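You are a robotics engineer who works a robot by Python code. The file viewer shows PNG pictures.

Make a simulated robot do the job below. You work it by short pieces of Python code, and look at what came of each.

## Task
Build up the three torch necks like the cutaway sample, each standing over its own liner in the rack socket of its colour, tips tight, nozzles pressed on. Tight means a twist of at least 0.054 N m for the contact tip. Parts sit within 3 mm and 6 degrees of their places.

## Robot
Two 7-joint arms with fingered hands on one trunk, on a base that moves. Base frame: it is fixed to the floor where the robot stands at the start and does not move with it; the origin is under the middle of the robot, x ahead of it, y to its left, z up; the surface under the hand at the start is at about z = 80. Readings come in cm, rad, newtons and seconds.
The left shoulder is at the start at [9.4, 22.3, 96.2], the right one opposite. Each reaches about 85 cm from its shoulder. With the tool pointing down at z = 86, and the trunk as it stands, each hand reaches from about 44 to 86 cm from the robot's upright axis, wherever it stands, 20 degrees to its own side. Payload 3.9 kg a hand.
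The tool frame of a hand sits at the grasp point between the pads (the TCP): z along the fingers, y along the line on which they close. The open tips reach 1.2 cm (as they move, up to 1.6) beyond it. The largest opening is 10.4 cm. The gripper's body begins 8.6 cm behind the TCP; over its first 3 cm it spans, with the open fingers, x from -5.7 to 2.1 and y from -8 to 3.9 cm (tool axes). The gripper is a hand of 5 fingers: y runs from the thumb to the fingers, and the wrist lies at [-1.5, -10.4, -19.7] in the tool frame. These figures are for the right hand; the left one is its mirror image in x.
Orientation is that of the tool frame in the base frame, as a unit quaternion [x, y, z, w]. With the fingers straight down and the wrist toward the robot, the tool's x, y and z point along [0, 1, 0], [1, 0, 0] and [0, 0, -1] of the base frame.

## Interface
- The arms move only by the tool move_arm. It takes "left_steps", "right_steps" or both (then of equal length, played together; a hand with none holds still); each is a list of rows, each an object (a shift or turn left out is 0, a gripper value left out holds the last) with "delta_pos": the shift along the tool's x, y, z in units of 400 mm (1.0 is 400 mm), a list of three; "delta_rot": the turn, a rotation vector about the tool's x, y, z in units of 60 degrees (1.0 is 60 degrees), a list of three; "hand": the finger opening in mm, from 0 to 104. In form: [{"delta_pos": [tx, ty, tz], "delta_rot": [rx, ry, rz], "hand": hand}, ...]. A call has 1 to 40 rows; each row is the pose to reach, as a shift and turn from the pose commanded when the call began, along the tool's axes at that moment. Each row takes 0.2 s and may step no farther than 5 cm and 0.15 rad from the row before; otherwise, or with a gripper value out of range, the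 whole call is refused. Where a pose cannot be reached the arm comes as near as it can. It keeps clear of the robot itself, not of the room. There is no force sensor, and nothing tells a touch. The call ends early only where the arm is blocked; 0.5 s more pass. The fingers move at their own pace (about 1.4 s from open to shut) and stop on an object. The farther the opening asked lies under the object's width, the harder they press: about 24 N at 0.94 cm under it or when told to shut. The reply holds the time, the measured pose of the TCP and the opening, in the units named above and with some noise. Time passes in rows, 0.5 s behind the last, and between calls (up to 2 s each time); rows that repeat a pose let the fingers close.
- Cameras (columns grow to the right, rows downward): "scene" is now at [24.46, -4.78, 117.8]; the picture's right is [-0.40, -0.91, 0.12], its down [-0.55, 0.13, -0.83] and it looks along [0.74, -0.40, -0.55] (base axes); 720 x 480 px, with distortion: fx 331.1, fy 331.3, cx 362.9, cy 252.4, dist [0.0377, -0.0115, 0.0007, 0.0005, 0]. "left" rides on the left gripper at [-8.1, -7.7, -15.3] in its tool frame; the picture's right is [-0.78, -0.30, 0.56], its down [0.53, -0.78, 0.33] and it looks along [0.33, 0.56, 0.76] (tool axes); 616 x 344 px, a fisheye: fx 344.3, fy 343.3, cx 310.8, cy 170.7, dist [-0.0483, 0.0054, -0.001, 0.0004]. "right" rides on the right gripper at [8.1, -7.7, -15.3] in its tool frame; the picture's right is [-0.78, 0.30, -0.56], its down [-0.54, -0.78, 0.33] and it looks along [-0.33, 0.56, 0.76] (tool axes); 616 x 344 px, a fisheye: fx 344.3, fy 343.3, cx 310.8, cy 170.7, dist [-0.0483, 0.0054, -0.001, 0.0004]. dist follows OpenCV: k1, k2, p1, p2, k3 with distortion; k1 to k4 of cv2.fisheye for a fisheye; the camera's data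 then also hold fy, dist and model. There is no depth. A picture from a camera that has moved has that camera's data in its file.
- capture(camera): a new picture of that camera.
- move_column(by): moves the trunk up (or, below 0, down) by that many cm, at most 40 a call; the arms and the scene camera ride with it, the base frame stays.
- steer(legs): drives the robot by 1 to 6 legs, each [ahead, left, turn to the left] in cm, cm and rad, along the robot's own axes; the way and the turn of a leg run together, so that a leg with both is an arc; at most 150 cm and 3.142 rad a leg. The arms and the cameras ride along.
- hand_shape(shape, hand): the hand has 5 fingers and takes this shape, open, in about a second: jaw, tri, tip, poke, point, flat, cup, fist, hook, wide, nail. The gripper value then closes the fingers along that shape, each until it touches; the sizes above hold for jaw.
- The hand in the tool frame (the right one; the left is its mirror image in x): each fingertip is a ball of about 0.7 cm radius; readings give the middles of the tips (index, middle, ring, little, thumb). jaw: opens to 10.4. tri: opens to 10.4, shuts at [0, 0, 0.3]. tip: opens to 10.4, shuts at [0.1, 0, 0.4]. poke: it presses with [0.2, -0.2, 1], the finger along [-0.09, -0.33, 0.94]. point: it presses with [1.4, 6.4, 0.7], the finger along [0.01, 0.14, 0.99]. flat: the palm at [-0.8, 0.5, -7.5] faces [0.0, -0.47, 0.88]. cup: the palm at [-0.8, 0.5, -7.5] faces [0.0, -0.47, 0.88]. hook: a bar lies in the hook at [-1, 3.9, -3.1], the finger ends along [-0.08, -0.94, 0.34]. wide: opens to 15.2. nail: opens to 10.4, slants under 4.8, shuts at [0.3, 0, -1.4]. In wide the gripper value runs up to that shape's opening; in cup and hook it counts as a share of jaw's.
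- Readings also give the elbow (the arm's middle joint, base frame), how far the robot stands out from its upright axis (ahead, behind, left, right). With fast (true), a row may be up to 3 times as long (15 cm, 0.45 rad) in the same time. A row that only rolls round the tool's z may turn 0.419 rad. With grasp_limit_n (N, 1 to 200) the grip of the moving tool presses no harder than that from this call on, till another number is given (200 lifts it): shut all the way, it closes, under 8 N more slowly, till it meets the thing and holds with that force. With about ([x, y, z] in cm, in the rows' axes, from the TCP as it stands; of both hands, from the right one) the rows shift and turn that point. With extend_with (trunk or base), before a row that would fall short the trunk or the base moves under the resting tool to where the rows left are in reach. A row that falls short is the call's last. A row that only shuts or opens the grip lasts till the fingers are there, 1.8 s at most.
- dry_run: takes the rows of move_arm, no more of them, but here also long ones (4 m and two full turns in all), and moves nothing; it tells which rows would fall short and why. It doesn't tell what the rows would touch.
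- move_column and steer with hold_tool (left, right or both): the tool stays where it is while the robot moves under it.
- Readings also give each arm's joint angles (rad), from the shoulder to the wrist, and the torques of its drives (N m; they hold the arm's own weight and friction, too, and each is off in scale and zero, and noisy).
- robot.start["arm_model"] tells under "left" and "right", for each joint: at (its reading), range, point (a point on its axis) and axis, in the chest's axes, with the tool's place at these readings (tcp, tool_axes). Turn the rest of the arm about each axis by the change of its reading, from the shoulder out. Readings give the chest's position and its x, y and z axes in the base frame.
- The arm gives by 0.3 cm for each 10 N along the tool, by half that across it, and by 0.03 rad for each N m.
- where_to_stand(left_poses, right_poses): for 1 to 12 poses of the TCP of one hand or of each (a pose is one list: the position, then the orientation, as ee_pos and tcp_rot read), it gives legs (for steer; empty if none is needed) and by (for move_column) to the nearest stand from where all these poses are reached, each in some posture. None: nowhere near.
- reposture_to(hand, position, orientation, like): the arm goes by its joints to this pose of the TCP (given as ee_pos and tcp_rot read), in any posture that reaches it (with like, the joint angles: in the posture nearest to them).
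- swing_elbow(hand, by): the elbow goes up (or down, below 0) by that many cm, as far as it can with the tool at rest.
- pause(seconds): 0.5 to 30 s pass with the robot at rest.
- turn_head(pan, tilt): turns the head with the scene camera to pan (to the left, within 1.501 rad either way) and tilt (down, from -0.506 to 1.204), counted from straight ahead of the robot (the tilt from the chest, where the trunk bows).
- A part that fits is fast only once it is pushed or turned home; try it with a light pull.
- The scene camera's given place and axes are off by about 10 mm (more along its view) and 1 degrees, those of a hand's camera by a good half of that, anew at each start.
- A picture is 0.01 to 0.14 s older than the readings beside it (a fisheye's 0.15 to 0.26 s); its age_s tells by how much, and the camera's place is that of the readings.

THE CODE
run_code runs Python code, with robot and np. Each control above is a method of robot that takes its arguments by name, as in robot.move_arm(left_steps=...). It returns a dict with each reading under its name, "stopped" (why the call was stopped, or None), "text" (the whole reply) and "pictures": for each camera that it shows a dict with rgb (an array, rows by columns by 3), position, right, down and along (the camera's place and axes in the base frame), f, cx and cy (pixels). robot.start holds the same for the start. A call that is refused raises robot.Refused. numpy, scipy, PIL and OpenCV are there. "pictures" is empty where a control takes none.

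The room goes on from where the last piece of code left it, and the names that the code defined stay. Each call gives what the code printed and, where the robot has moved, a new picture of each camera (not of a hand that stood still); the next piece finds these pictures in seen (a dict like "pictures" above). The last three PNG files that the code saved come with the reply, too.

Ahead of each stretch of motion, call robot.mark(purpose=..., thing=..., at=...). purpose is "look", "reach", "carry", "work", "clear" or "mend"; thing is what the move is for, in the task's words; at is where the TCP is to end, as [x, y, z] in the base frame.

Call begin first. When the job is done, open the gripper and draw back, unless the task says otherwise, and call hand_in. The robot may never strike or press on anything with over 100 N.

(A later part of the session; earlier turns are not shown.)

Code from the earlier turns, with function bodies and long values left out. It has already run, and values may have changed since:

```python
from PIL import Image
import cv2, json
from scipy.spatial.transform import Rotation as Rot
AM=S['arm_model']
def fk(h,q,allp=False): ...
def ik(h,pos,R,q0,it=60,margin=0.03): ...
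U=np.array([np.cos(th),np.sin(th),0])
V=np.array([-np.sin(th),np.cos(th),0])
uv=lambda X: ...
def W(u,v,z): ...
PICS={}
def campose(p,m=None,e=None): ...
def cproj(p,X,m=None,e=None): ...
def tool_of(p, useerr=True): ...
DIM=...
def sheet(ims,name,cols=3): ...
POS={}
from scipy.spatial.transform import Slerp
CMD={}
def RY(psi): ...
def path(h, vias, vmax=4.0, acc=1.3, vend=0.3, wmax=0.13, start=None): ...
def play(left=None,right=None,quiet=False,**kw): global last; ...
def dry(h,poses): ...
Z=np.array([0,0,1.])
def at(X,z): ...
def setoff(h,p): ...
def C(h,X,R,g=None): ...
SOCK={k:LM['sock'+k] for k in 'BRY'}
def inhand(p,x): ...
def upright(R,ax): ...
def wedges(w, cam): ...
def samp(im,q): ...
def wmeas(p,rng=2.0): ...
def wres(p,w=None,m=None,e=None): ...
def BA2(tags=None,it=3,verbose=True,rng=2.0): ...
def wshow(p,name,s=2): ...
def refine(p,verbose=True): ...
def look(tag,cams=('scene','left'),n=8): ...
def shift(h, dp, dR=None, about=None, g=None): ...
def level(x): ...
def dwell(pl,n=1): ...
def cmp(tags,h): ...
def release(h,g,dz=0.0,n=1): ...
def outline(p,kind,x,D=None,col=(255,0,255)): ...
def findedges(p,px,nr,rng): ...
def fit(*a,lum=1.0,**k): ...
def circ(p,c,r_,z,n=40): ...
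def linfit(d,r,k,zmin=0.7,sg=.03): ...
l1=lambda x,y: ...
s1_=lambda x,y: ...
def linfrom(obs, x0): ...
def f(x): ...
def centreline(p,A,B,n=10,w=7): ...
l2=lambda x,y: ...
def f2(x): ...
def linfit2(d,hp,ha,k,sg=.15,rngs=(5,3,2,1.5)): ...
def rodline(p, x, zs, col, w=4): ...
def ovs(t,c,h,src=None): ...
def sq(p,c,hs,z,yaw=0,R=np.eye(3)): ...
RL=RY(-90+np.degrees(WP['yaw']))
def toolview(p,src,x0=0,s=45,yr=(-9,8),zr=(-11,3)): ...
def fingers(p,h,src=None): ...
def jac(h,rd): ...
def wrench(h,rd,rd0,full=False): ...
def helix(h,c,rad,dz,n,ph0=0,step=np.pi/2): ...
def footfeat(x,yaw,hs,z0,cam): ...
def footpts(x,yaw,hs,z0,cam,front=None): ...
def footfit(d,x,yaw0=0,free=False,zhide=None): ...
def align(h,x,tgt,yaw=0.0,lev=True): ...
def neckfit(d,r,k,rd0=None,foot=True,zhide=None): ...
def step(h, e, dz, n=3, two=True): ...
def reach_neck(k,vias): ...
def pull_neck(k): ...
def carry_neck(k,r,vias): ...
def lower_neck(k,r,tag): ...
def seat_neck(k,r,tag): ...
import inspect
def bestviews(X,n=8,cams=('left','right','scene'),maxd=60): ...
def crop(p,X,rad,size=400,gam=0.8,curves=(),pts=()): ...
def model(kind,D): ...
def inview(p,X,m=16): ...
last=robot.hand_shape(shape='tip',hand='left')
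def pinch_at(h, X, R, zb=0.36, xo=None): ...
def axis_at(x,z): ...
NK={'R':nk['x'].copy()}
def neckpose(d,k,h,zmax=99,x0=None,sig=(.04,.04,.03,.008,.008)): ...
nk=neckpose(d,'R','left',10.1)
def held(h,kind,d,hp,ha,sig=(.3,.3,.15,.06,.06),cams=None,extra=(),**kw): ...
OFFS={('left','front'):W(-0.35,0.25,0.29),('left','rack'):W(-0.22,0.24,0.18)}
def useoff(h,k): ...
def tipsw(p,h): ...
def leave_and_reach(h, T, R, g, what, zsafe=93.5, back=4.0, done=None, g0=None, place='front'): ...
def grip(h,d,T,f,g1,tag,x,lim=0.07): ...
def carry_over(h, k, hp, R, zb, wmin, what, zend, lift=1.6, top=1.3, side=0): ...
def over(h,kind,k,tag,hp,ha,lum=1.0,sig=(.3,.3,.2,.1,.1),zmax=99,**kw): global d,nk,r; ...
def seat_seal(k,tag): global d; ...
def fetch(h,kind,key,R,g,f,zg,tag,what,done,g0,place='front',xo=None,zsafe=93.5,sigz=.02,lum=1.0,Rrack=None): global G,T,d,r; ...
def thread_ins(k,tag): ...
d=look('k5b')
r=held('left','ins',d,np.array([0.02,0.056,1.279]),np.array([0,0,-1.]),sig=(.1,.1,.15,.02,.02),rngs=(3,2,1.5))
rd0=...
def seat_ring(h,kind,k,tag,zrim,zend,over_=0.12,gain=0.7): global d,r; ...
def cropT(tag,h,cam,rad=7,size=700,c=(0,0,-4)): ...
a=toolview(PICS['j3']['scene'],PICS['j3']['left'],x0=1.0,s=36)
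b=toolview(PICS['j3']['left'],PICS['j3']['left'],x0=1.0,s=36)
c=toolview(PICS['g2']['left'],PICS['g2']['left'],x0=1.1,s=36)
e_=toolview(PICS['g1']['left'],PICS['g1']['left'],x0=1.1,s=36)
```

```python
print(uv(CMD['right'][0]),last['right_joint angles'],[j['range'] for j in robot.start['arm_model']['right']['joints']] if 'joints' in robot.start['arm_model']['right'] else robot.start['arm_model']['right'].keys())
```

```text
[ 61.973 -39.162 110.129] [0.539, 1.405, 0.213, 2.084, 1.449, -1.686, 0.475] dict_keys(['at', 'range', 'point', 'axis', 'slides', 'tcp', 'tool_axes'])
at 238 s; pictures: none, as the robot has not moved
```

```python
print(AM['right']['range'])
qr=np.array(last['right_joint angles'])
def sweep(h,X,psis,q0):
    out=[];q=q0.copy()
    for ps in psis:
        q,e=ik(h,X,RY(ps),q);out.append((ps,e,q.copy()))
    return out
def qto(h,X,R,q0,n=15):
    p0,R0=fk(h,q0)[:2];sl=Slerp([0,1],Rot.from_matrix([R0,R]));q=q0.copy()
    for f in np.linspace(0,1,n)[1:]: q,e=ik(h,p0+(X-p0)*f,sl(f).as_matrix(),q)
    return q,e
for k in 'BRY':
    X=at(SOCK[k],96.8);q,e=qto('right',X,RY(60),qr)
    print(k)
    for ps,e,q_ in sweep('right',X,range(60,181,15),q)[::-1]+sweep('right',X,range(45,-106,-15),q): print('  ',ps,round(e,4),q_.round(2))
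```

```text
[[-1.15192, 2.96706], [-0.40143, 2.56563], [-2.56563, 2.56563], [0.03491, 2.51327], [-2.86234, 2.86234], [-2.00713, 2.00713], [-3.00197, 3.00197]]
B
   180 2.5879 [ 2.71  0.2  -0.95  0.09  1.29 -1.95 -2.02]
   165 2.5541 [ 2.71  0.21 -0.93  0.09  1.28 -1.95 -1.76]
   150 2.5206 [ 2.71  0.21 -0.93  0.09  1.26 -1.94 -1.54]
   135 2.4865 [ 2.71  0.21 -0.96  0.09  1.24 -1.94 -1.34]
   120 2.4228 [ 2.69  0.19 -0.98  0.09  1.22 -1.86 -1.16]
   105 2.3547 [ 2.68  0.16 -1.01  0.09  1.18 -1.77 -0.98]
   90 2.2956 [ 2.67  0.14 -1.06  0.09  1.13 -1.68 -0.81]
   75 2.2464 [ 2.66  0.12 -1.1   0.09  1.07 -1.62 -0.64]
   60 2.2068 [ 2.66  0.1  -1.14  0.09  1.01 -1.59 -0.5 ]
   45 2.1749 [ 2.66  0.08 -1.19  0.09  0.95 -1.56 -0.36]
   30 2.1492 [ 2.66  0.05 -1.26  0.09  0.89 -1.54 -0.19]
   15 2.1319 [ 2.65  0.03 -1.33  0.09  0.82 -1.53 -0.01]
   0 2.1253 [ 2.65  0.01 -1.4   0.09  0.76 -1.54  0.17]
   -15 2.1315 [ 2.65 -0.01 -1.46  0.09  0.7  -1.57  0.34]
   -30 2.1511 [ 2.65 -0.04 -1.53  0.09  0.65 -1.62  0.51]
   -45 2.1838 [ 2.65 -0.05 -1.59  0.09  0.6  -1.69  0.66]
   -60 2.2287 [ 2.66 -0.07 -1.66  0.09  0.57 -1.77  0.8 ]
   -75 2.2801 [ 2.66 -0.09 -1.73  0.09  0.55 -1.85  0.93]
   -90 2.3082 [ 2.65 -0.1  -1.81  0.09  0.54 -1.85  1.07]
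   -105 2.3485 [ 2.65 -0.12 -1.88  0.09  0.55 -1.86  1.2 ]
R
   180 2.5065 [ 2.69  0.25 -0.83  0.11  1.33 -1.96 -2.06]
   165 2.4651 [ 2.68  0.26 -0.8   0.11  1.35 -1.96 -1.79]
   150 2.4236 [ 2.68  0.26 -0.81  0.11  1.36 -1.96 -1.56]
   135 2.3653 [ 2.68  0.25 -0.84  0.11  1.36 -1.9  -1.36]
   120 2.2933 [ 2.67  0.23 -0.88  0.11  1.35 -1.79 -1.19]
   105 2.2272 [ 2.66  0.21 -0.93  0.11  1.32 -1.69 -1.02]
   90 2.1682 [ 2.65  0.19 -0.98  0.11  1.26 -1.6  -0.86]
   75 2.1172 [ 2.65  0.17 -1.03  0.11  1.18 -1.52 -0.69]
   60 2.0761 [ 2.65  0.15 -1.08  0.11  1.1  -1.47 -0.54]
   45 2.0418 [ 2.65  0.13 -1.14  0.11  1.03 -1.43 -0.38]
   30 2.0134 [ 2.65  0.11 -1.22  0.11  0.98 -1.4  -0.19]
   15 1.9951 [ 2.65  0.09 -1.31  0.11  0.93 -1.38  0.  ]
   0 1.9885 [ 2.65  0.07 -1.4   0.11  0.88 -1.39  0.2 ]
   -15 1.9945 [ 2.65  0.05 -1.49  0.11  0.84 -1.41  0.38]
   -30 2.0132 [ 2.65  0.03 -1.57  0.11  0.8  -1.46  0.55]
   -45 2.0445 [ 2.65  0.01 -1.64  0.11  0.75 -1.52  0.71]
   -60 2.0875 [ 2.65 -0.01 -1.71  0.11  0.71 -1.6   0.86]
   -75 2.141 [ 2.65 -0.03 -1.78  0.11  0.67 -1.69  1.  ]
   -90 2.2034 [ 2.66 -0.04 -1.85  0.11  0.65 -1.79  1.14]
   -105 2.2657 [ 2.66 -0.06 -1.92  0.11  0.64 -1.86  1.27]
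Y
   180 2.5799 [ 2.81  0.26 -1.16  0.09  1.05 -1.92 -2.39]
   165 2.5519 [ 2.8   0.28 -1.08  0.09  1.07 -1.92 -2.07]
   150 2.5134 [ 2.8   0.29 -1.04  0.09  1.06 -1.92 -1.79]
   135 2.4738 [ 2.79  0.29 -1.03  0.09  1.04 -1.91 -1.56]
   120 2.4361 [ 2.79  0.29 -1.04  0.09  1.01 -1.91 -1.34]
   105 2.3984 [ 2.79  0.28 -1.06  0.09  0.98 -1.9  -1.15]
   90 2.3326 [ 2.78  0.26 -1.09  0.09  0.94 -1.83 -0.96]
   75 2.2663 [ 2.77  0.23 -1.12  0.09  0.9  -1.76 -0.79]
   60 2.2131 [ 2.76  0.21 -1.16  0.09  0.87 -1.72 -0.65]
   45 2.1697 [ 2.75  0.19 -1.2   0.09  0.82 -1.69 -0.52]
   30 2.1318 [ 2.74  0.16 -1.25  0.09  0.75 -1.65 -0.36]
   15 2.1005 [ 2.73  0.14 -1.3   0.09  0.68 -1.62 -0.18]
   0 2.0798 [ 2.72  0.11 -1.35  0.09  0.62 -1.61  0.  ]
   -15 2.0722 [ 2.7   0.09 -1.41  0.09  0.56 -1.62  0.18]
   -30 2.0787 [ 2.69  0.07 -1.47  0.09  0.51 -1.65  0.35]
   -45 2.0993 [ 2.69  0.05 -1.53  0.09  0.46 -1.71  0.51]
   -60 2.1329 [ 2.68  0.04 -1.59  0.09  0.42 -1.78  0.66]
   -75 2.1691 [ 2.67  0.03 -1.65  0.09  0.39 -1.84  0.8 ]
   -90 2.1892 [ 2.65  0.01 -1.72  0.09  0.37 -1.84  0.94]
   -105 2.2215 [ 2.64  0.   -1.78  0.09  0.36 -1.84  1.08]
at 238 s; pictures: none, as the robot has not moved
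```

```python
print([k for k in last if 'chest' in k])
def chest(rd=None):
    rd=rd or last;ks=[k for k in rd if 'chest' in k and 'position' not in k]
    A=np.array([rd[k] for k in ks]).reshape(3,3).T;u_,s_,vt=np.linalg.svd(A);return np.array(rd['chest position']),u_@vt
cp,cR=chest();print(cp,cR,uv(cp+cR@fk('right',qr)[0]))
```

```text
['chest position', 'chest axes']
[ 22.09  -7.5  114.46] [[ 0.916  0.397  0.059]
 [-0.396  0.918 -0.027]
 [-0.064  0.001  0.998]] [ 61.86  -38.768 110.252]
at 238 s; pictures: none, as the robot has not moved
```

```python
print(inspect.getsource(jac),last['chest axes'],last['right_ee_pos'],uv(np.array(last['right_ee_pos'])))
def ikb(h,X,R,q): return ik(h,cR.T@(X-cp),cR.T@R,q)
def sweep(h,X,psis,q0):
    out=[];q=q0.copy()
    for ps in psis:
        q,e=ikb(h,X,RY(ps),q);out.append((ps,e,q.copy()))
    return out
def qto(h,X,R,q0,n=15):
    p0,R0=fk(h,q0);p0=cp+cR@p0;R0=cR@R0;sl=Slerp([0,1],Rot.from_matrix([R0,R]));q=q0.copy()
    for f in np.linspace(0,1,n)[1:]: q,e=ikb(h,p0+(X-p0)*f,sl(f).as_matrix(),q)
    return q,e
for k in 'BRY':
    X=at(SOCK[k],96.8);q,e=qto('right',X,RY(60),qr)
    print(k)
    for ps,e,q_ in sweep('right',X,range(60,181,15),q)[::-1]+sweep('right',X,range(45,-106,-15),q): print('  ',ps,round(e,4),q_.round(2))
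```

```text
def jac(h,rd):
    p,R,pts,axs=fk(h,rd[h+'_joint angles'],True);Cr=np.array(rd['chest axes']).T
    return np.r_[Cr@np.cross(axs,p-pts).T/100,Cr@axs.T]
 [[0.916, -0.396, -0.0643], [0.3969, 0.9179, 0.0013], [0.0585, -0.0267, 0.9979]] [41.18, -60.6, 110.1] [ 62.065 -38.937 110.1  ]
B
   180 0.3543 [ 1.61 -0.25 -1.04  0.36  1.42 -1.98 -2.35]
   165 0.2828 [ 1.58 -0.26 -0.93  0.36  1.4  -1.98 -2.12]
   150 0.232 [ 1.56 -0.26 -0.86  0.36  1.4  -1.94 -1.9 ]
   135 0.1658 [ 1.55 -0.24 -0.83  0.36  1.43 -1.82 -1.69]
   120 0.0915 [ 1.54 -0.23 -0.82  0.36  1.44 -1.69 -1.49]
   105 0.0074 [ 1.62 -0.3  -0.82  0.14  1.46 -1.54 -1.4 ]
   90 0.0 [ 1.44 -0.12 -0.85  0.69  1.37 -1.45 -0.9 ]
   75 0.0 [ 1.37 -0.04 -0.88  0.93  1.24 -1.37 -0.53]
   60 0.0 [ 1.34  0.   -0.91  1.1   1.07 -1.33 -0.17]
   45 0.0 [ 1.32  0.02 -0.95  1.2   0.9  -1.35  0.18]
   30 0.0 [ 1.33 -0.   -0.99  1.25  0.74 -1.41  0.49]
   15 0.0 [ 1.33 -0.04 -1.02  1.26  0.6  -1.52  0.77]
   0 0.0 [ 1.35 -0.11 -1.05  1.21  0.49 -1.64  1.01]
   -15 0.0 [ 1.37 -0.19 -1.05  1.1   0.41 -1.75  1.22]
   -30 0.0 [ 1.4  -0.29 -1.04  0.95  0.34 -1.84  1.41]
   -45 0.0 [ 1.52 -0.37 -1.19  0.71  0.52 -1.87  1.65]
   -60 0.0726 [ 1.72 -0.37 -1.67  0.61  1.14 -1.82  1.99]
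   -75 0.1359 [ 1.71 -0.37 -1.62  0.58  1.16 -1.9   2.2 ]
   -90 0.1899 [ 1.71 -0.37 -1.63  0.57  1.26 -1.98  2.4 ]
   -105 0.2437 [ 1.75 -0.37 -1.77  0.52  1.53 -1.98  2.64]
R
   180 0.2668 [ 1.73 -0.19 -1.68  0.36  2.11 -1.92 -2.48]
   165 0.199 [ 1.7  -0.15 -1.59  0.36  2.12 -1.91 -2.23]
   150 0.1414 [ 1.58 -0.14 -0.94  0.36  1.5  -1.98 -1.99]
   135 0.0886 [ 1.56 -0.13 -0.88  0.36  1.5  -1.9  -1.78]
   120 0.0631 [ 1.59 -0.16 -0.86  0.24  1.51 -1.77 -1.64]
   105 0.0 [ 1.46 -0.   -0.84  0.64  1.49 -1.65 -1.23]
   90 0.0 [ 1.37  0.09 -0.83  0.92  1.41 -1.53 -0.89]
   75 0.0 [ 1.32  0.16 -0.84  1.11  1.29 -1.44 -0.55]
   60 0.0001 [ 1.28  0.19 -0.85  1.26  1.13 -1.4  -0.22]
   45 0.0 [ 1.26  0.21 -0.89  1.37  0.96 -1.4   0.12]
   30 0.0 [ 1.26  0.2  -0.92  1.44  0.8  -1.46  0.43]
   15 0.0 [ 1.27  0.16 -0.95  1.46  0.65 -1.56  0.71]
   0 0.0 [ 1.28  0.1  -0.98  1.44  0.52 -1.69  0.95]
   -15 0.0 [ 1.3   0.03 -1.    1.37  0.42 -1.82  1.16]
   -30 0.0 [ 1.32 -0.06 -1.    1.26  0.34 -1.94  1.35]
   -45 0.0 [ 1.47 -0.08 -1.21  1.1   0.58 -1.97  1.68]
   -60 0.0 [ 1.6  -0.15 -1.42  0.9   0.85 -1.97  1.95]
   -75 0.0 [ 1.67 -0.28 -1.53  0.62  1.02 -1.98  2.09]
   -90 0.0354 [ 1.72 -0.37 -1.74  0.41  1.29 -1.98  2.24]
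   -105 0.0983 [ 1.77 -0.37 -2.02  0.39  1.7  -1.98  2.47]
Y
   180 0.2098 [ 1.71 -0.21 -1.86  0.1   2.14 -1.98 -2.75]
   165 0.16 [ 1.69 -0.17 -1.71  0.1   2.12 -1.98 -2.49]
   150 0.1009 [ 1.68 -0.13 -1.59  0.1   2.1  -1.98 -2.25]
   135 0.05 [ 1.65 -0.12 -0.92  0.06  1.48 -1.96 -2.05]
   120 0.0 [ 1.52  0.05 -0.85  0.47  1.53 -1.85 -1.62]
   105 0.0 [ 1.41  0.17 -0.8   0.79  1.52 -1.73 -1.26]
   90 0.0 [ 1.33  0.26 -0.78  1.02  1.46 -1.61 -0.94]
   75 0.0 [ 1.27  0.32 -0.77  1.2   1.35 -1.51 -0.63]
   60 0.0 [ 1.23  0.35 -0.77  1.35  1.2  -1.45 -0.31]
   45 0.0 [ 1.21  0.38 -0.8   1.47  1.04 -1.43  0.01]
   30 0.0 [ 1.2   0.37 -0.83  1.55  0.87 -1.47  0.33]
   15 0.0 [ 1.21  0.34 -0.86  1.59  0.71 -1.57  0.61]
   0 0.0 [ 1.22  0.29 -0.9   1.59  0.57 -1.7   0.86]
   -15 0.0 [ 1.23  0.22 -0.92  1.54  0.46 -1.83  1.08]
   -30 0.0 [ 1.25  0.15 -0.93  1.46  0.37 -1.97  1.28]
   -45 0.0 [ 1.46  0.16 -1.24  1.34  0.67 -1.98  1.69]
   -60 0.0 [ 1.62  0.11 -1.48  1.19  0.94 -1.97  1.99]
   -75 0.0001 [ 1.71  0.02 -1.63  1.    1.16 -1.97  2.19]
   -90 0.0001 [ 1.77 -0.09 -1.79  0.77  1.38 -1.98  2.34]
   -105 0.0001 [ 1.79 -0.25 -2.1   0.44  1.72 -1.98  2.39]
at 238 s; pictures: none, as the robot has not moved
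```

```python
p=PICS['j1']['left'];tp,tR=tool_of(p)
def seenfrom(Xt,R,Xs): return cproj(p,tp+((np.array(Xs)-Xt)@R)@tR.T)
tops=[at(SOCK[k],z) for k in 'BRYS' for z in (94.7,97.5)]
im=p['rgb'].astype(np.uint8).copy();im=cv2.resize(im,None,fx=2,fy=2)
cands=[((80,27,100),-90,(255,0,0)),((84,27,98),-90,(0,255,0)),((78,28,96),-80,(255,255,0)),((74,28,98),-70,(0,255,255)),((74,28,98),-55,(255,0,255))]
for c,ps,col in cands:
    q=seenfrom(W(*c),RY(ps),tops)
    for i in range(0,8,2): cv2.line(im,tuple((q[i]*2).astype(int).tolist()),tuple((q[i+1]*2).astype(int).tolist()),col,4)
Image.fromarray(im).save('a.png')
ims=[]
for k in ['dif0','dif1','dif2','tip0','tip1','tip2','noz0','noz1','noz2']:
    X=at(POS[k],80.48);kind=k[:3]
    vs=[PICS[t]['left'] for t in ['j3','i5','l1','e3']]+[PICS['s1']['scene'],PICS['l5b']['scene']]
    vs=[p_ for p_ in vs if inview(p_,X+0.5*DIM[kind]['h']*Z,12)]
    rr=fit(kind,vs,np.r_[X,0,0],sig=(.3,.3,.03,.001,.001));print(k,uv(POS[k]),uv(rr['x'][:3]),rr['n'],rr['med']);POS[k]=at(rr['x'],80.48)
    ims+=[cv2.resize(i,(200,200)) for i in rr['ims'][:6]]+[np.zeros((200,200,3),np.uint8)]*(6-len(rr['ims'][:6]))
sheet(ims,'b.png',6)
```

```text
dif0 [ 65.422 -26.291  80.35 ] [ 65.417 -26.211  80.501] [50, 48, 50, 49, 50] [0.3, 0.19, 0.39, 0.2, 0.1]
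dif1 [ 64.102 -32.171  80.35 ] [ 64.089 -32.029  80.517] [47, 50, 49] [0.15, 0.22, 0.12]
dif2 [ 66.1   -39.221  80.35 ] [ 66.09  -39.056  80.546] [49, 50] [0.19, 0.11]
tip0 [ 74.311 -25.656  80.35 ] [ 74.334 -25.596  80.491] [48, 48, 0, 48, 48, 48] [0.19, 0.2, None, 0.2, 0.2, 0.2]
tip1 [ 74.317 -32.69   80.35 ] [ 74.338 -32.619  80.471] [48, 27, 48, 47, 48] [0.27, 0.21, 0.23, 0.19, 0.11]
tip2 [ 74.35  -39.761  80.35 ] [ 74.347 -39.624  80.495] [40, 48, 33, 43] [0.31, 0.21, 0.29, 0.2]
noz0 [ 70.371 -25.509  80.35 ] [ 70.389 -25.444  80.436] [74, 29, 78, 78, 78] [0.15, 0.48, 0.21, 0.19, 0.1]
noz1 [ 80.036 -29.716  80.35 ] [ 80.042 -29.64   80.422] [73, 73, 38, 73, 78, 78] [0.21, 0.21, 0.4, 0.29, 0.2, 0.1]
noz2 [ 70.598 -36.452  80.35 ] [ 70.608 -36.372  80.412] [75, 78] [0.28, 0.11]
at 238 s; pictures: a.png, b.png
```

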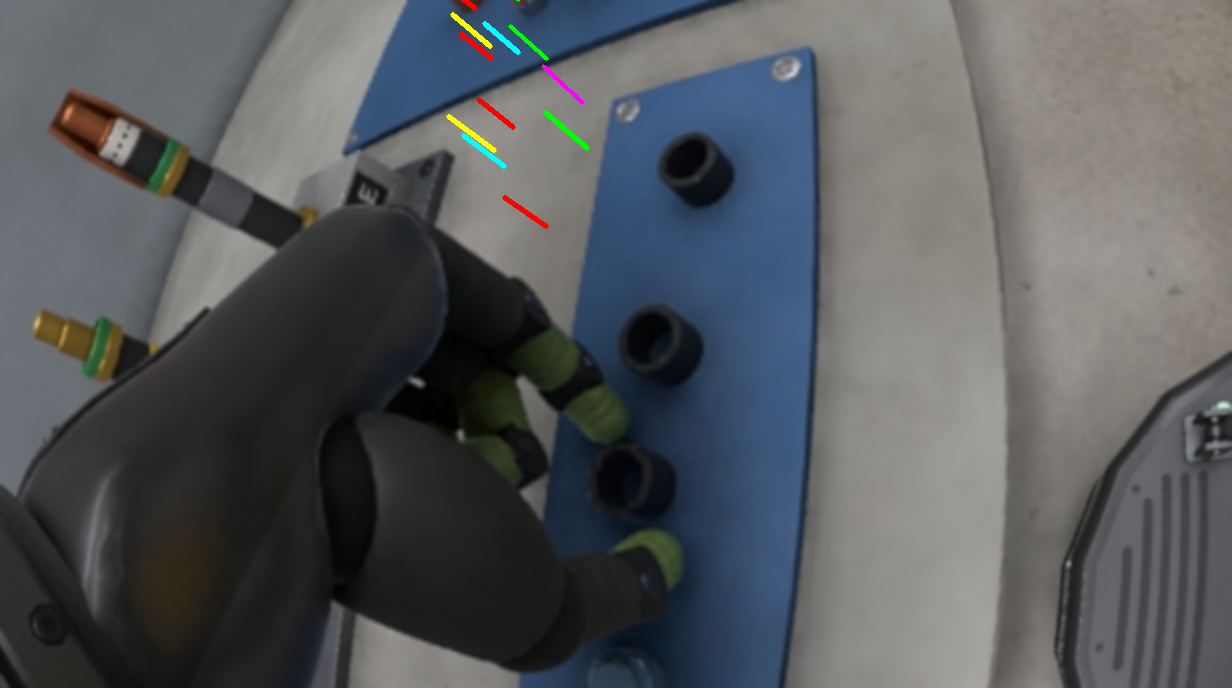

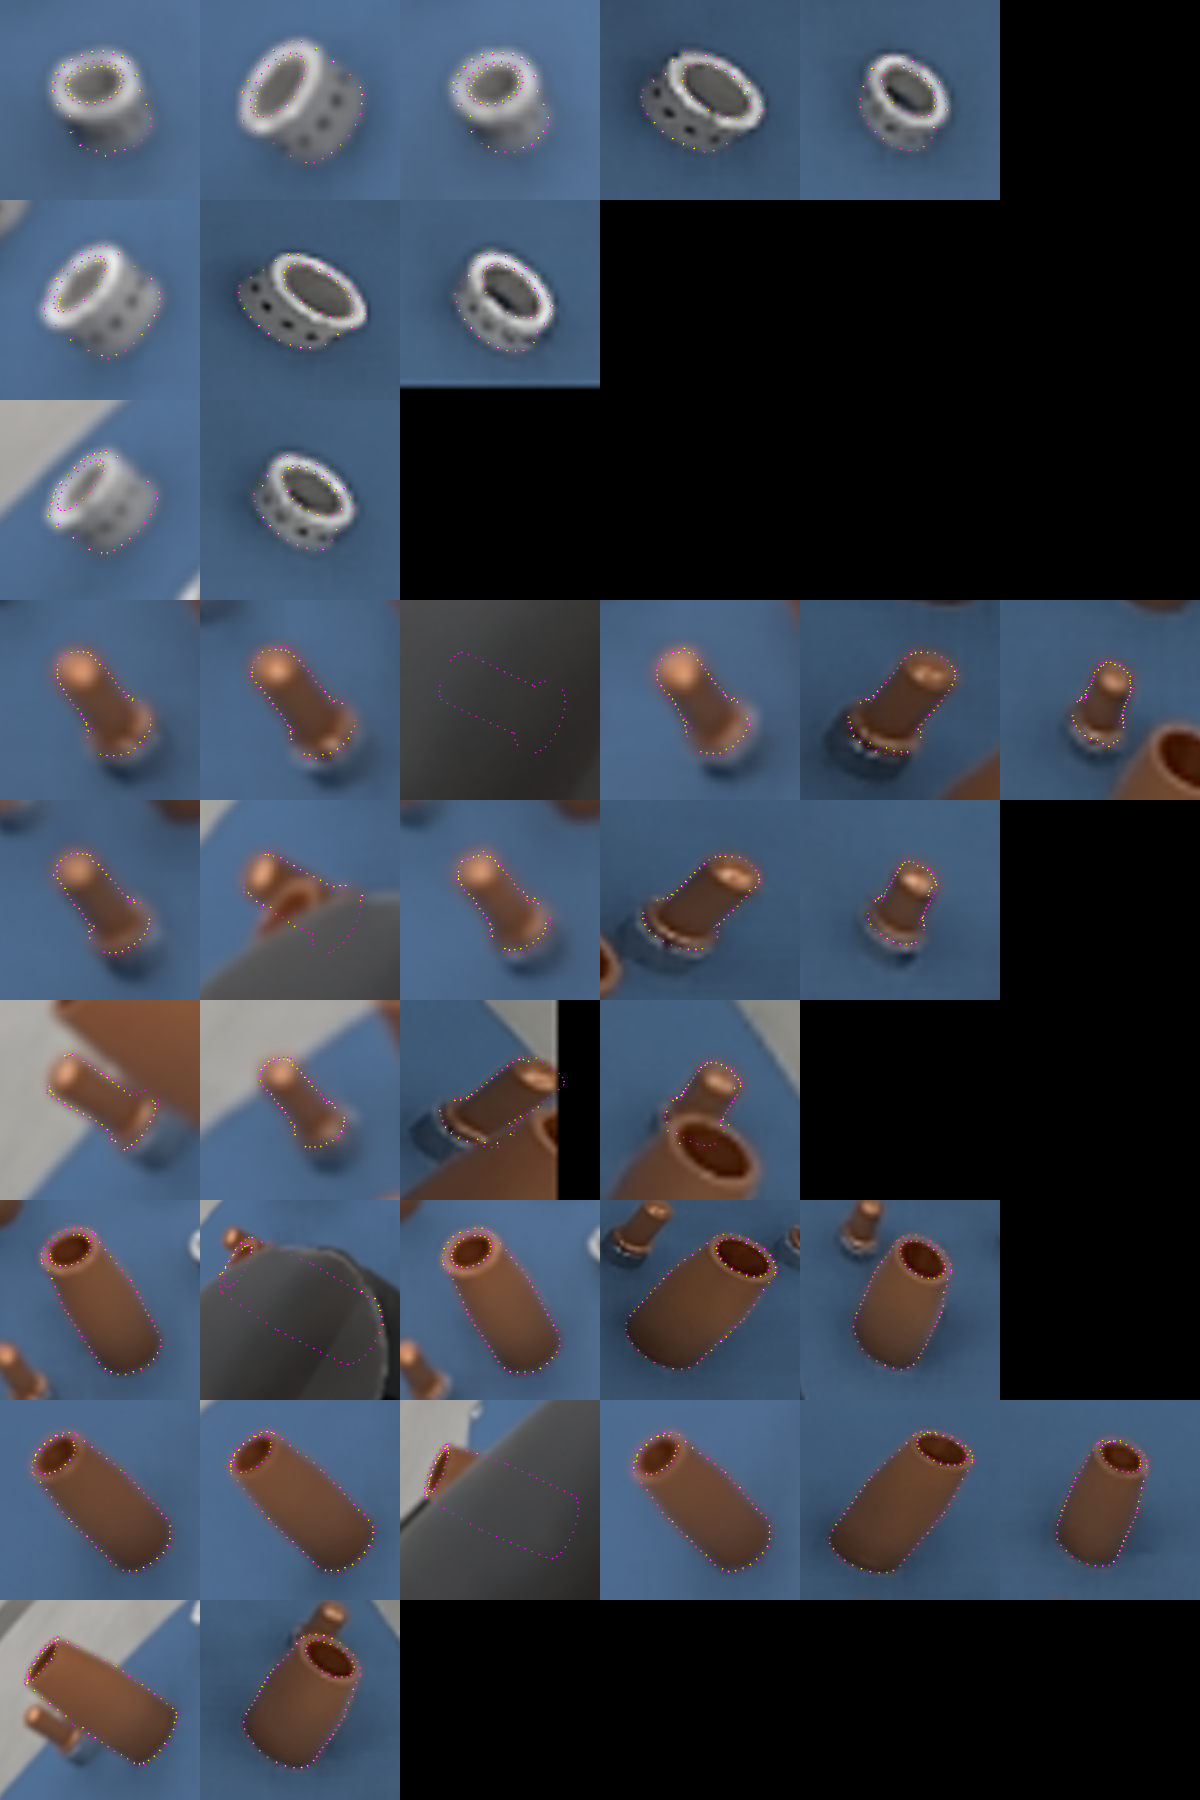

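```python
RR=RY(90)
PARK=W(79,37,106)
print(seenfrom(PARK,RL,tops).round())
robot.mark(purpose="clear",thing="black insulator on the blue neck",at=list(PARK))
play(left=release('left',30),quiet=True)
p0,R0=CMD['left'];G=POS['dif1']+0.9*Z
plL=path('left',[(p0+1.6*Z-0.5*U,R0,None),(p0+5*Z-1.5*U+2*V,R0,None),C('left',PARK,RL)],vmax=3.0)
plR=path('right',[C('right',at(G,91),RR,None)],vmax=3.0,wmax=0.13)
print(len(plL),len(plR));dry('right',plR+[C('right',at(G,81.7),RR)])
robot.mark(purpose="reach",thing="white diffuser for the blue neck (right hand), while the left hand draws back",at=list(at(G,81.7)))
play(left=plL,right=plR)
last=robot.hand_shape(shape='tip',hand='right');print(last['right_fingertips'],last['right_width'])
d=look('m0',('scene','left','right'));setoff('right',d['right'])
```

```text
[[280.  85.]
 [265.  74.]
 [267.  51.]
 [254.  40.]
 [257.  25.]
 [245.  15.]
 [249.   5.]
 [239.  -4.]]
13 15
every row is in reach
right fingertips at the last pose, as now bent (base frame): [[47.7, -49.3, 81.5], [49.3, -49.9, 81.4], [50.8, -50.6, 81.8], [52.1, -51.3, 83.7], [43.5, -60.2, 81.6]]
left n 15 t 244.0 at [ 79.05  37.17 105.91] err [-0.1   0.47  0.09] [ 0.002  0.003 -0.   ] w 3.01 tips [-0.07, 2.17, 0.44] [0.09, -2.29, 0.31] q [ 1.7   0.78 -1.22  0.83  2.   -1.81 -1.35] chest 114.49
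right n 15 t 244.0 at [ 64.18 -31.79  91.1 ] err [0.09 0.24 0.1 ] [-0.    -0.     0.001] w 10.38 tips [0.61, 5.82, 0.27] [-0.01, -5.91, 0.17] q [ 0.58  1.02 -0.22  1.71  1.75 -1.74 -1.13] chest 114.49
[[-0.05, 5.78, 0.22], [-0.96, -0.49, -4.21], [-2.45, -0.65, -5.16], [-3.61, -0.91, -5.64], [-0.01, -5.91, 0.17]] 9.78
m0 scene n 105 6 med 0.27 err [ 0. -0. -0.] [ 0.   0.5 -0.6]
m0 left n 79 5 med 0.55 err [-0.08 -0.03  0.11] [ 1.2  0.7 -0.9]
m0 right n 75 3 med 0.29 err [-0.02 -0.08 -0.  ] [-1.8 -0.6 -2.6]
off [0.08  0.144 0.083] [ 0.001 -0.002 -0.001]
at 247 s; pictures: scene, right, left
```

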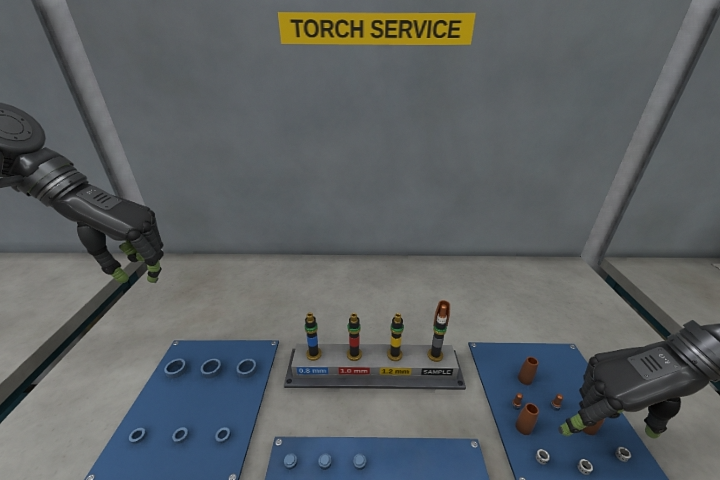

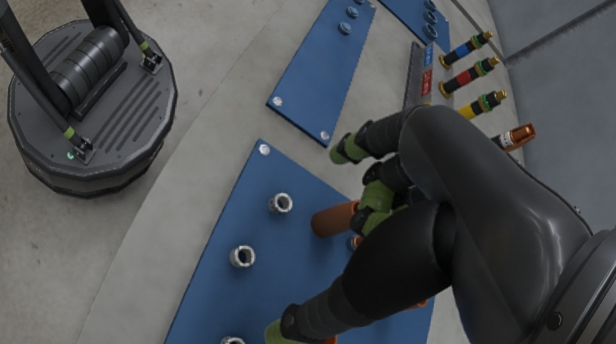

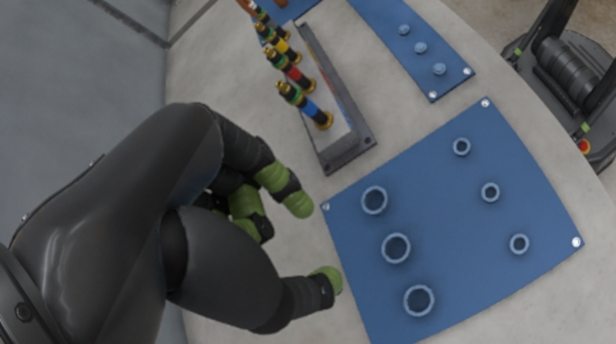

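```python
rr=fit('dif',[d['right'],d['scene']],np.r_[POS['dif1'],0,0],sig=(.2,.2,.03,.001,.001),free=('ro','h','ri'));print(uv(rr['x'][:3]),rr['D'],rr['n'],rr['med']);POS['dif1']=at(rr['x'],80.48)
G=POS['dif1']+0.9*Z;T=pinch_at('right',G,RR,0.33,0.03)
play(right=dwell(path('right',[C('right',T+4*Z,RR,27),C('right',T,RR,27)],vmax=1.4,vend=0.2),3))
d=look('m1',('scene','right'));setoff('right',d['right']);tp,tR=tool_of(d['right'])
rr=fit('dif',[d['right'],d['scene']],np.r_[POS['dif1'],0,0],sig=(.2,.2,.03,.001,.001),free=('ro','h','ri'),occ=[fingers(d['right'],'right')]*2);print(uv(rr['x'][:3]),rr['D'],rr['n'],rr['med'])
print('tcp err',uv(tp-T),[uv(a) for a in tipsw(d['right'],'right')])
tw=tipsw(d['right'],'right')
def ball(p,c,r_):
    t,R=campose(p);a=(c-t)/np.linalg.norm(c-t);b=np.cross(a,[0,0,1.]);b/=np.linalg.norm(b);e=np.cross(a,b);an=np.linspace(0,2*np.pi,40)
    return (cproj(p,c+r_*(np.cos(an)[:,None]*b+np.sin(an)[:,None]*e)),(255,0,0))
sheet([crop(d[c],G,3.5,460,curves=[ball(d[c],tw[0],0.7),ball(d[c],tw[1],0.8)]) for c in('right','scene')]+rr['ims'],'a.png',2)
```

```text
[ 64.1   -32.062  80.5  ] {'ro': 0.828, 'ri': 0.595, 'h': 1.178} [47, 49] [0.21, 0.1]
right n 11 t 251.4 at [ 64.11 -31.99  81.75] err [0.06 0.22 0.12] [ 0.001 -0.004 -0.   ] w 3.03 tips [-0.04, 2.25, 0.36] [0.06, -2.04, 0.22] q [ 0.42  0.96 -0.25  1.64  1.64 -1.6  -1.3 ] chest 114.5
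m1 scene n 106 6 med 0.28 err [ 0.01 -0.01 -0.01] [ 0.   0.5 -0.5]
m1 right n 62 3 med 0.29 err [-0.07 -0.08  0.09] [-0.3 -0.7 -2.3]
off [0.015 0.275 0.169] [ 0.004 -0.004 -0.003]
[ 64.117 -32.14   80.531] {'ro': 0.842, 'ri': 0.602, 'h': 1.119} [41, 42] [0.24, 0.12]
tcp err [-0.065  0.131  0.086] [array([ 64.109, -29.681,  81.442]), array([ 64.002, -33.971,  81.57 ])]
at 251 s; pictures: scene, right, a.png
```

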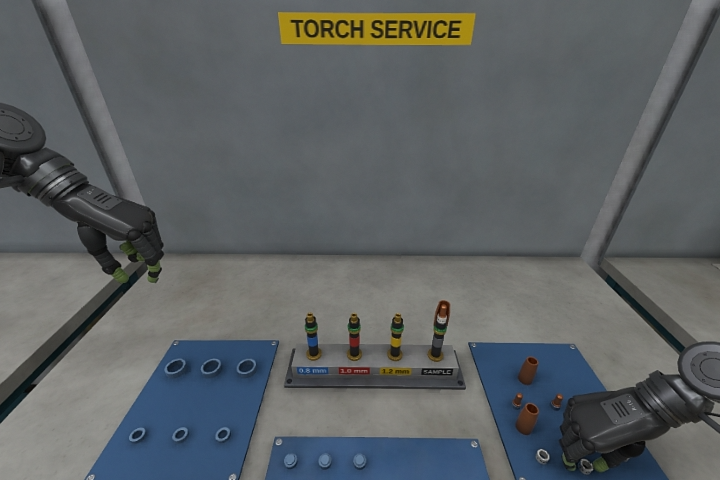

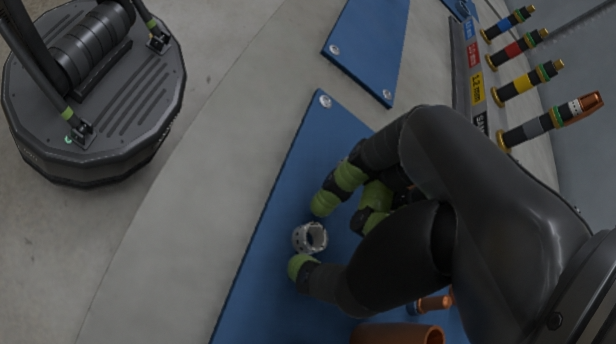

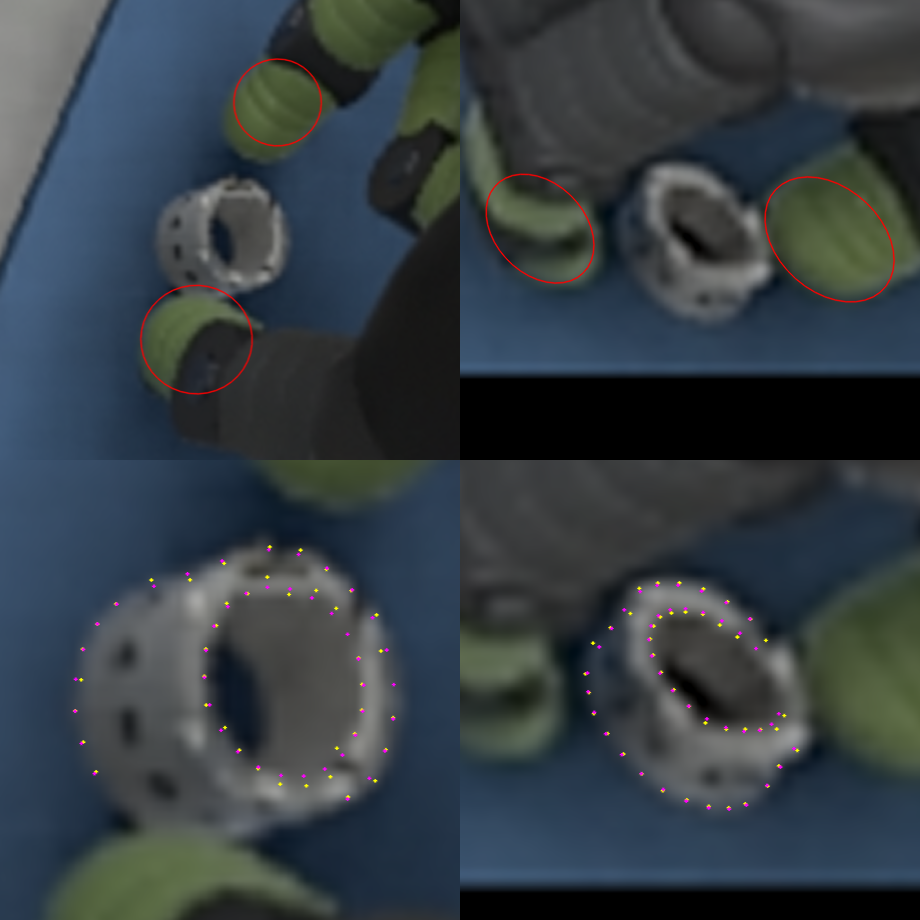

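```python
POS['dif1']=at(W(64.11,-32.1,0),80.48);G=POS['dif1']+0.88*Z;T=pinch_at('right',G,RR,0.33,0.03)
d,hp,ha=grip('right',d,T,6,22,'m2',np.r_[POS['dif1'],0,0])
_model_prev2=model
def model(kind,D):
    if kind=='dif':
        g=type('D',(),D)
        prof=np.array([(g.ri,0),(g.ro,0),(g.ro,g.zl),(g.rl,g.zl),(g.rl,g.h),(g.ri,g.h)])
        return prof,[(g.ro,0.15,g.ro,g.zl-0.3,3)],[(g.rl-.02,g.h-.01,'f'),(g.ro,0,'n')]+([(g.ri,g.h,'a')] if D.get('inner',1) else [])
    return _model_prev2(kind,D)
DIM['dif']=dict(ro=0.82,ri=0.61,h=1.18,rl=0.88,zl=1.03,inner=1)
vs=[PICS['m0']['right'],PICS['m0']['scene'],PICS['m1']['right'],PICS['m1']['scene'],PICS['s1']['scene']]
rr=fit('dif',vs,np.r_[POS['dif1'],0,0],sig=(.2,.2,.03,.001,.001),free=('ro','h','ri','rl'),occ=[None,None]+[fingers(PICS['m1']['right'],'right')]*2+[None]);print(uv(rr['x'][:3]),rr['D'],rr['n'],rr['med']);DIM['dif']=rr['D']
r=held('right','dif',d,hp,ha,cams=['right'],sig=(.1,.1,.03,.05,.05),rngs=(3,2,1.5));sheet(rr['ims']+r['ims'],'a.png',3)
```

```text
right n 2 t 252.3 at [ 64.03 -31.8   81.61] err [-0.09  0.57  0.09] [ 0.001 -0.002 -0.   ] w 2.37 tips [0.1, 1.52, 0.17] [0.09, -1.44, 0.08] q [ 0.42  0.96 -0.25  1.63  1.64 -1.6  -1.31] chest 114.5
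m2 scene n 106 5 med 0.27 err [ 0.   -0.01 -0.  ] [ 0.1  0.5 -0.5]
m2 right n 66 3 med 0.41 err [-0.03 -0.02 -0.03] [-1.5  0.7 -2.1]
in hand [ 0.009 -0.072  1.199] [-0.     0.001 -1.   ] [0.1, 1.52, 0.17] [0.09, -1.44, 0.08]
[ 64.116 -32.09   80.475] {'ro': 0.81, 'ri': 0.605, 'h': 1.156, 'rl': 0.869, 'zl': 1.03, 'inner': 1} [47, 50, 38, 45, 48] [0.3, 0.1, 0.26, 0.21, 0.13]
dif at [ 64.165 -31.946  80.508] lean [ 0.004 -0.018] in hand [-0.046  0.083  1.171] [-0.005 -0.016 -1.   ] n [21] [0.23] sd [0.024 0.019 0.028 0.023 0.013]
at 252 s; pictures: scene, right, a.png
```

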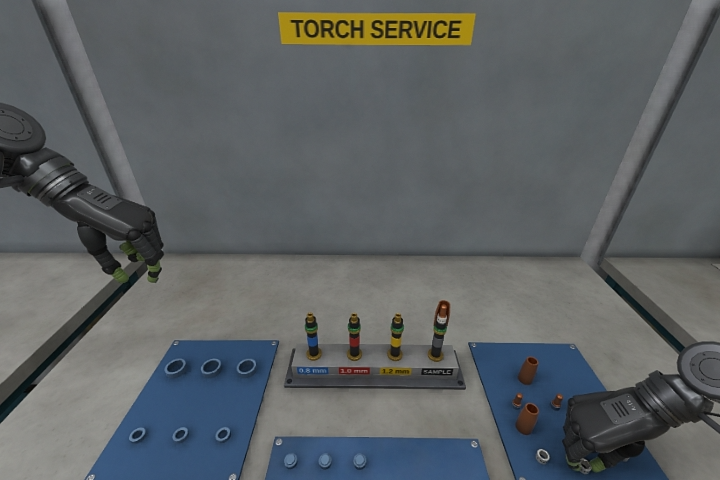

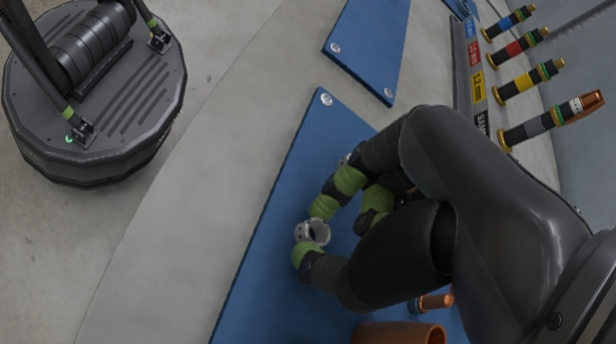

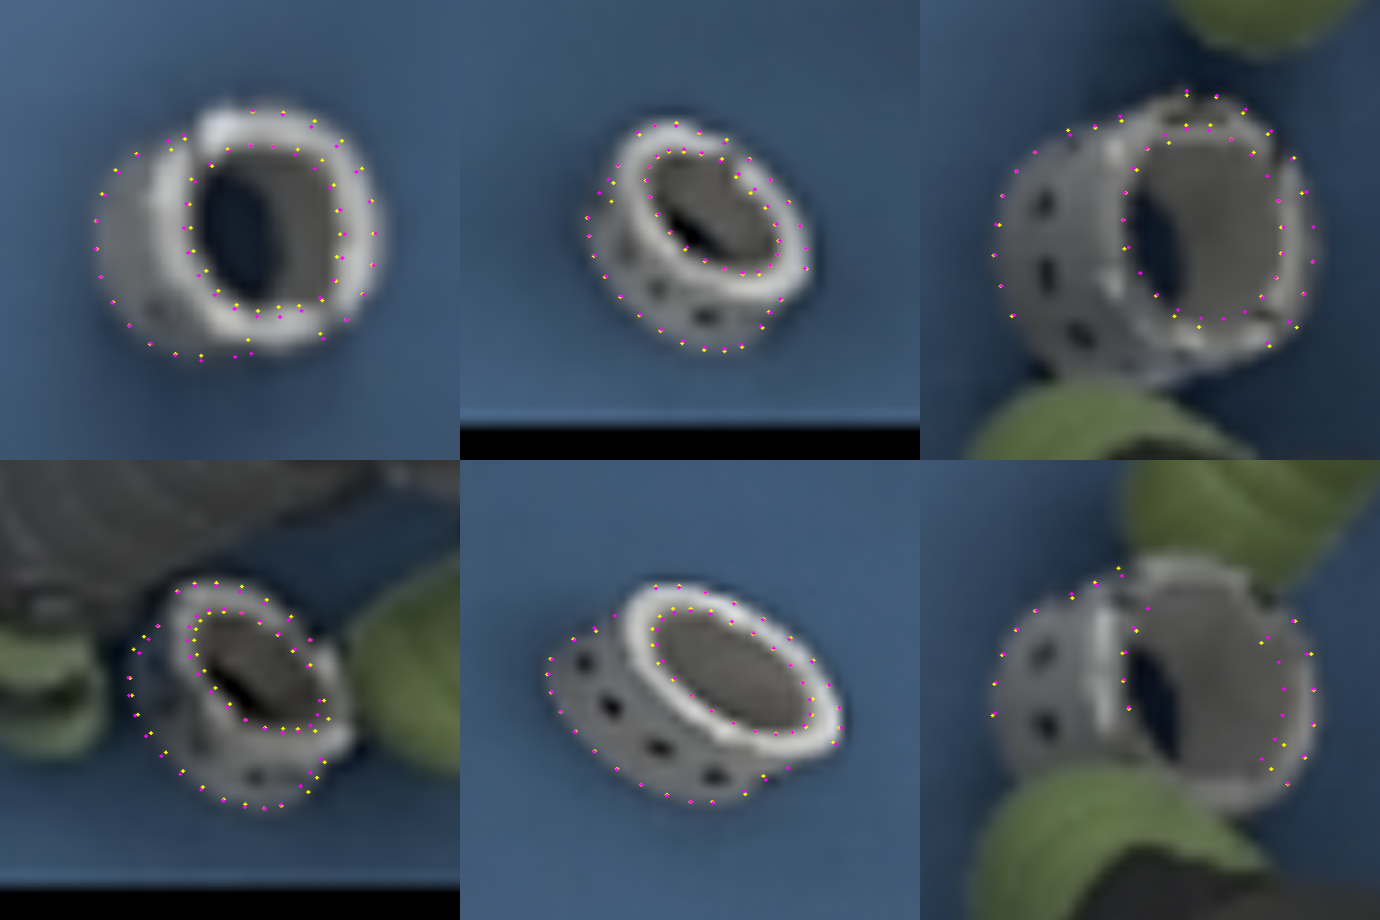

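```python
def gap(h): f=last[h+'_fingertips'];return f[0][1]-f[4][1]
def carry_r(k,hp,R,zb,gmin,what,zend,lift=1.0,top=1.2,zup=9.0,zpass=None):
    h='right';X=axis_at(NK[k],zb);T=X-R@hp
    robot.mark(purpose="carry",thing=what,at=list(at(T,zend-(R@hp)[2])))
    if lift:
        play(right=path(h,[shift(h,lift*Z)],vmax=0.7,vend=0.6))
        if gap(h)<gmin: print('LOST?');return False
    useoff(h,'rack');p0,R0=CMD[h];t=uv(T);s=uv(p0);zp=zpass or t[2]+top+0.5
    vias=[(p0+zup*Z+W(0,1,0),R0,None),C(h,W(min(73,s[0]+6),(s[1]+t[1])/2-3,zp),R),C(h,W(78.2,t[1]-2.5,zp),R),C(h,T+W(-0.8,-0.3,top-0.1),R),C(h,T,R)]
    pl=dwell(path(h,vias,vmax=3.5),4);play(right=pl);return True
def over(h,kind,k,tag,hp,ha,lum=1.0,sig=(.3,.3,.2,.1,.1),zmax=99,cams=None,**kw):
    global d,r,nk
    d=look(tag,cams or ('scene',h));nk=neckpose(d,k,h,zmax)
    ex=[(axis_at(nk['x'],92),axis_at(nk['x'],94.3),0.72)] if kw.pop('stud',False) else []
    r=held(h,kind,d,hp,ha,sig=sig,lum=lum,extra=ex,**kw);r['off']=r['x'][:3]-axis_at(nk['x'],r['x'][2]);print('off',uv(r['off'])[:2]);sheet(r['ims']+nk['ims'],'a.png',len(d))
OFFS['right','front']=W(0.0,0.28,0.15);OFFS['right','rack']=W(0.05,0.2,0.12)
R88=RY(88)
if carry_r('B',r['hp'],R88,95.4,2.3,"white diffuser onto the blue neck",93.46):
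    over('right','dif','B','m3',r['hp'],r['ha'],zmax=9.9,cams=('scene','right','left'));rd0=last
```

```text
right n 2 t 253.2 at [ 64.2  -32.16  82.67] err [0.07 0.22 0.15] [ 0.001 -0.002 -0.   ] w 1.64 tips [0.02, 1.4, 0.37] [-0.03, -1.34, 0.22] q [ 0.43  0.97 -0.24  1.64  1.65 -1.61 -1.29] chest 114.49
right n 25 t 258.9 at [82.09 11.91 96.59] err [-0.03  0.23  0.14] [-0.001 -0.001 -0.002] w 1.48 tips [0.02, 1.4, 0.37] [0.05, -1.31, 0.33] q [ 1.42 -0.07 -0.89  0.79  1.38 -1.43 -0.81] chest 114.61
m3 scene n 84 4 med 0.28 err [-0.01  0.01  0.  ] [-0.3  0.3 -0.4]
m3 right n 51 5 med 0.30 err [ 0.04  0.12 -0.  ] [-2.2 -2.1 -0.1]
m3 left n 79 5 med 0.29 err [-0.12 -0.05  0.03] [ 1.7  1.1 -0.9]
neck B [82.299 11.933 81.722] lean [-0.001 -0.001] top [82.286 11.922] [98, 91, 88] [0.2, 0.31, 0.27]
dif at [82.17  11.971 95.332] lean [-0.017  0.028] in hand [-0.102  0.051  1.364] [ 0.021  0.025 -0.999] n [25, 20, 4] [0.38, 0.17, 0.14] sd [0.025 0.024 0.026 0.027 0.017]
off [-0.115  0.05 ]
at 259 s; pictures: scene, right, a.png
```

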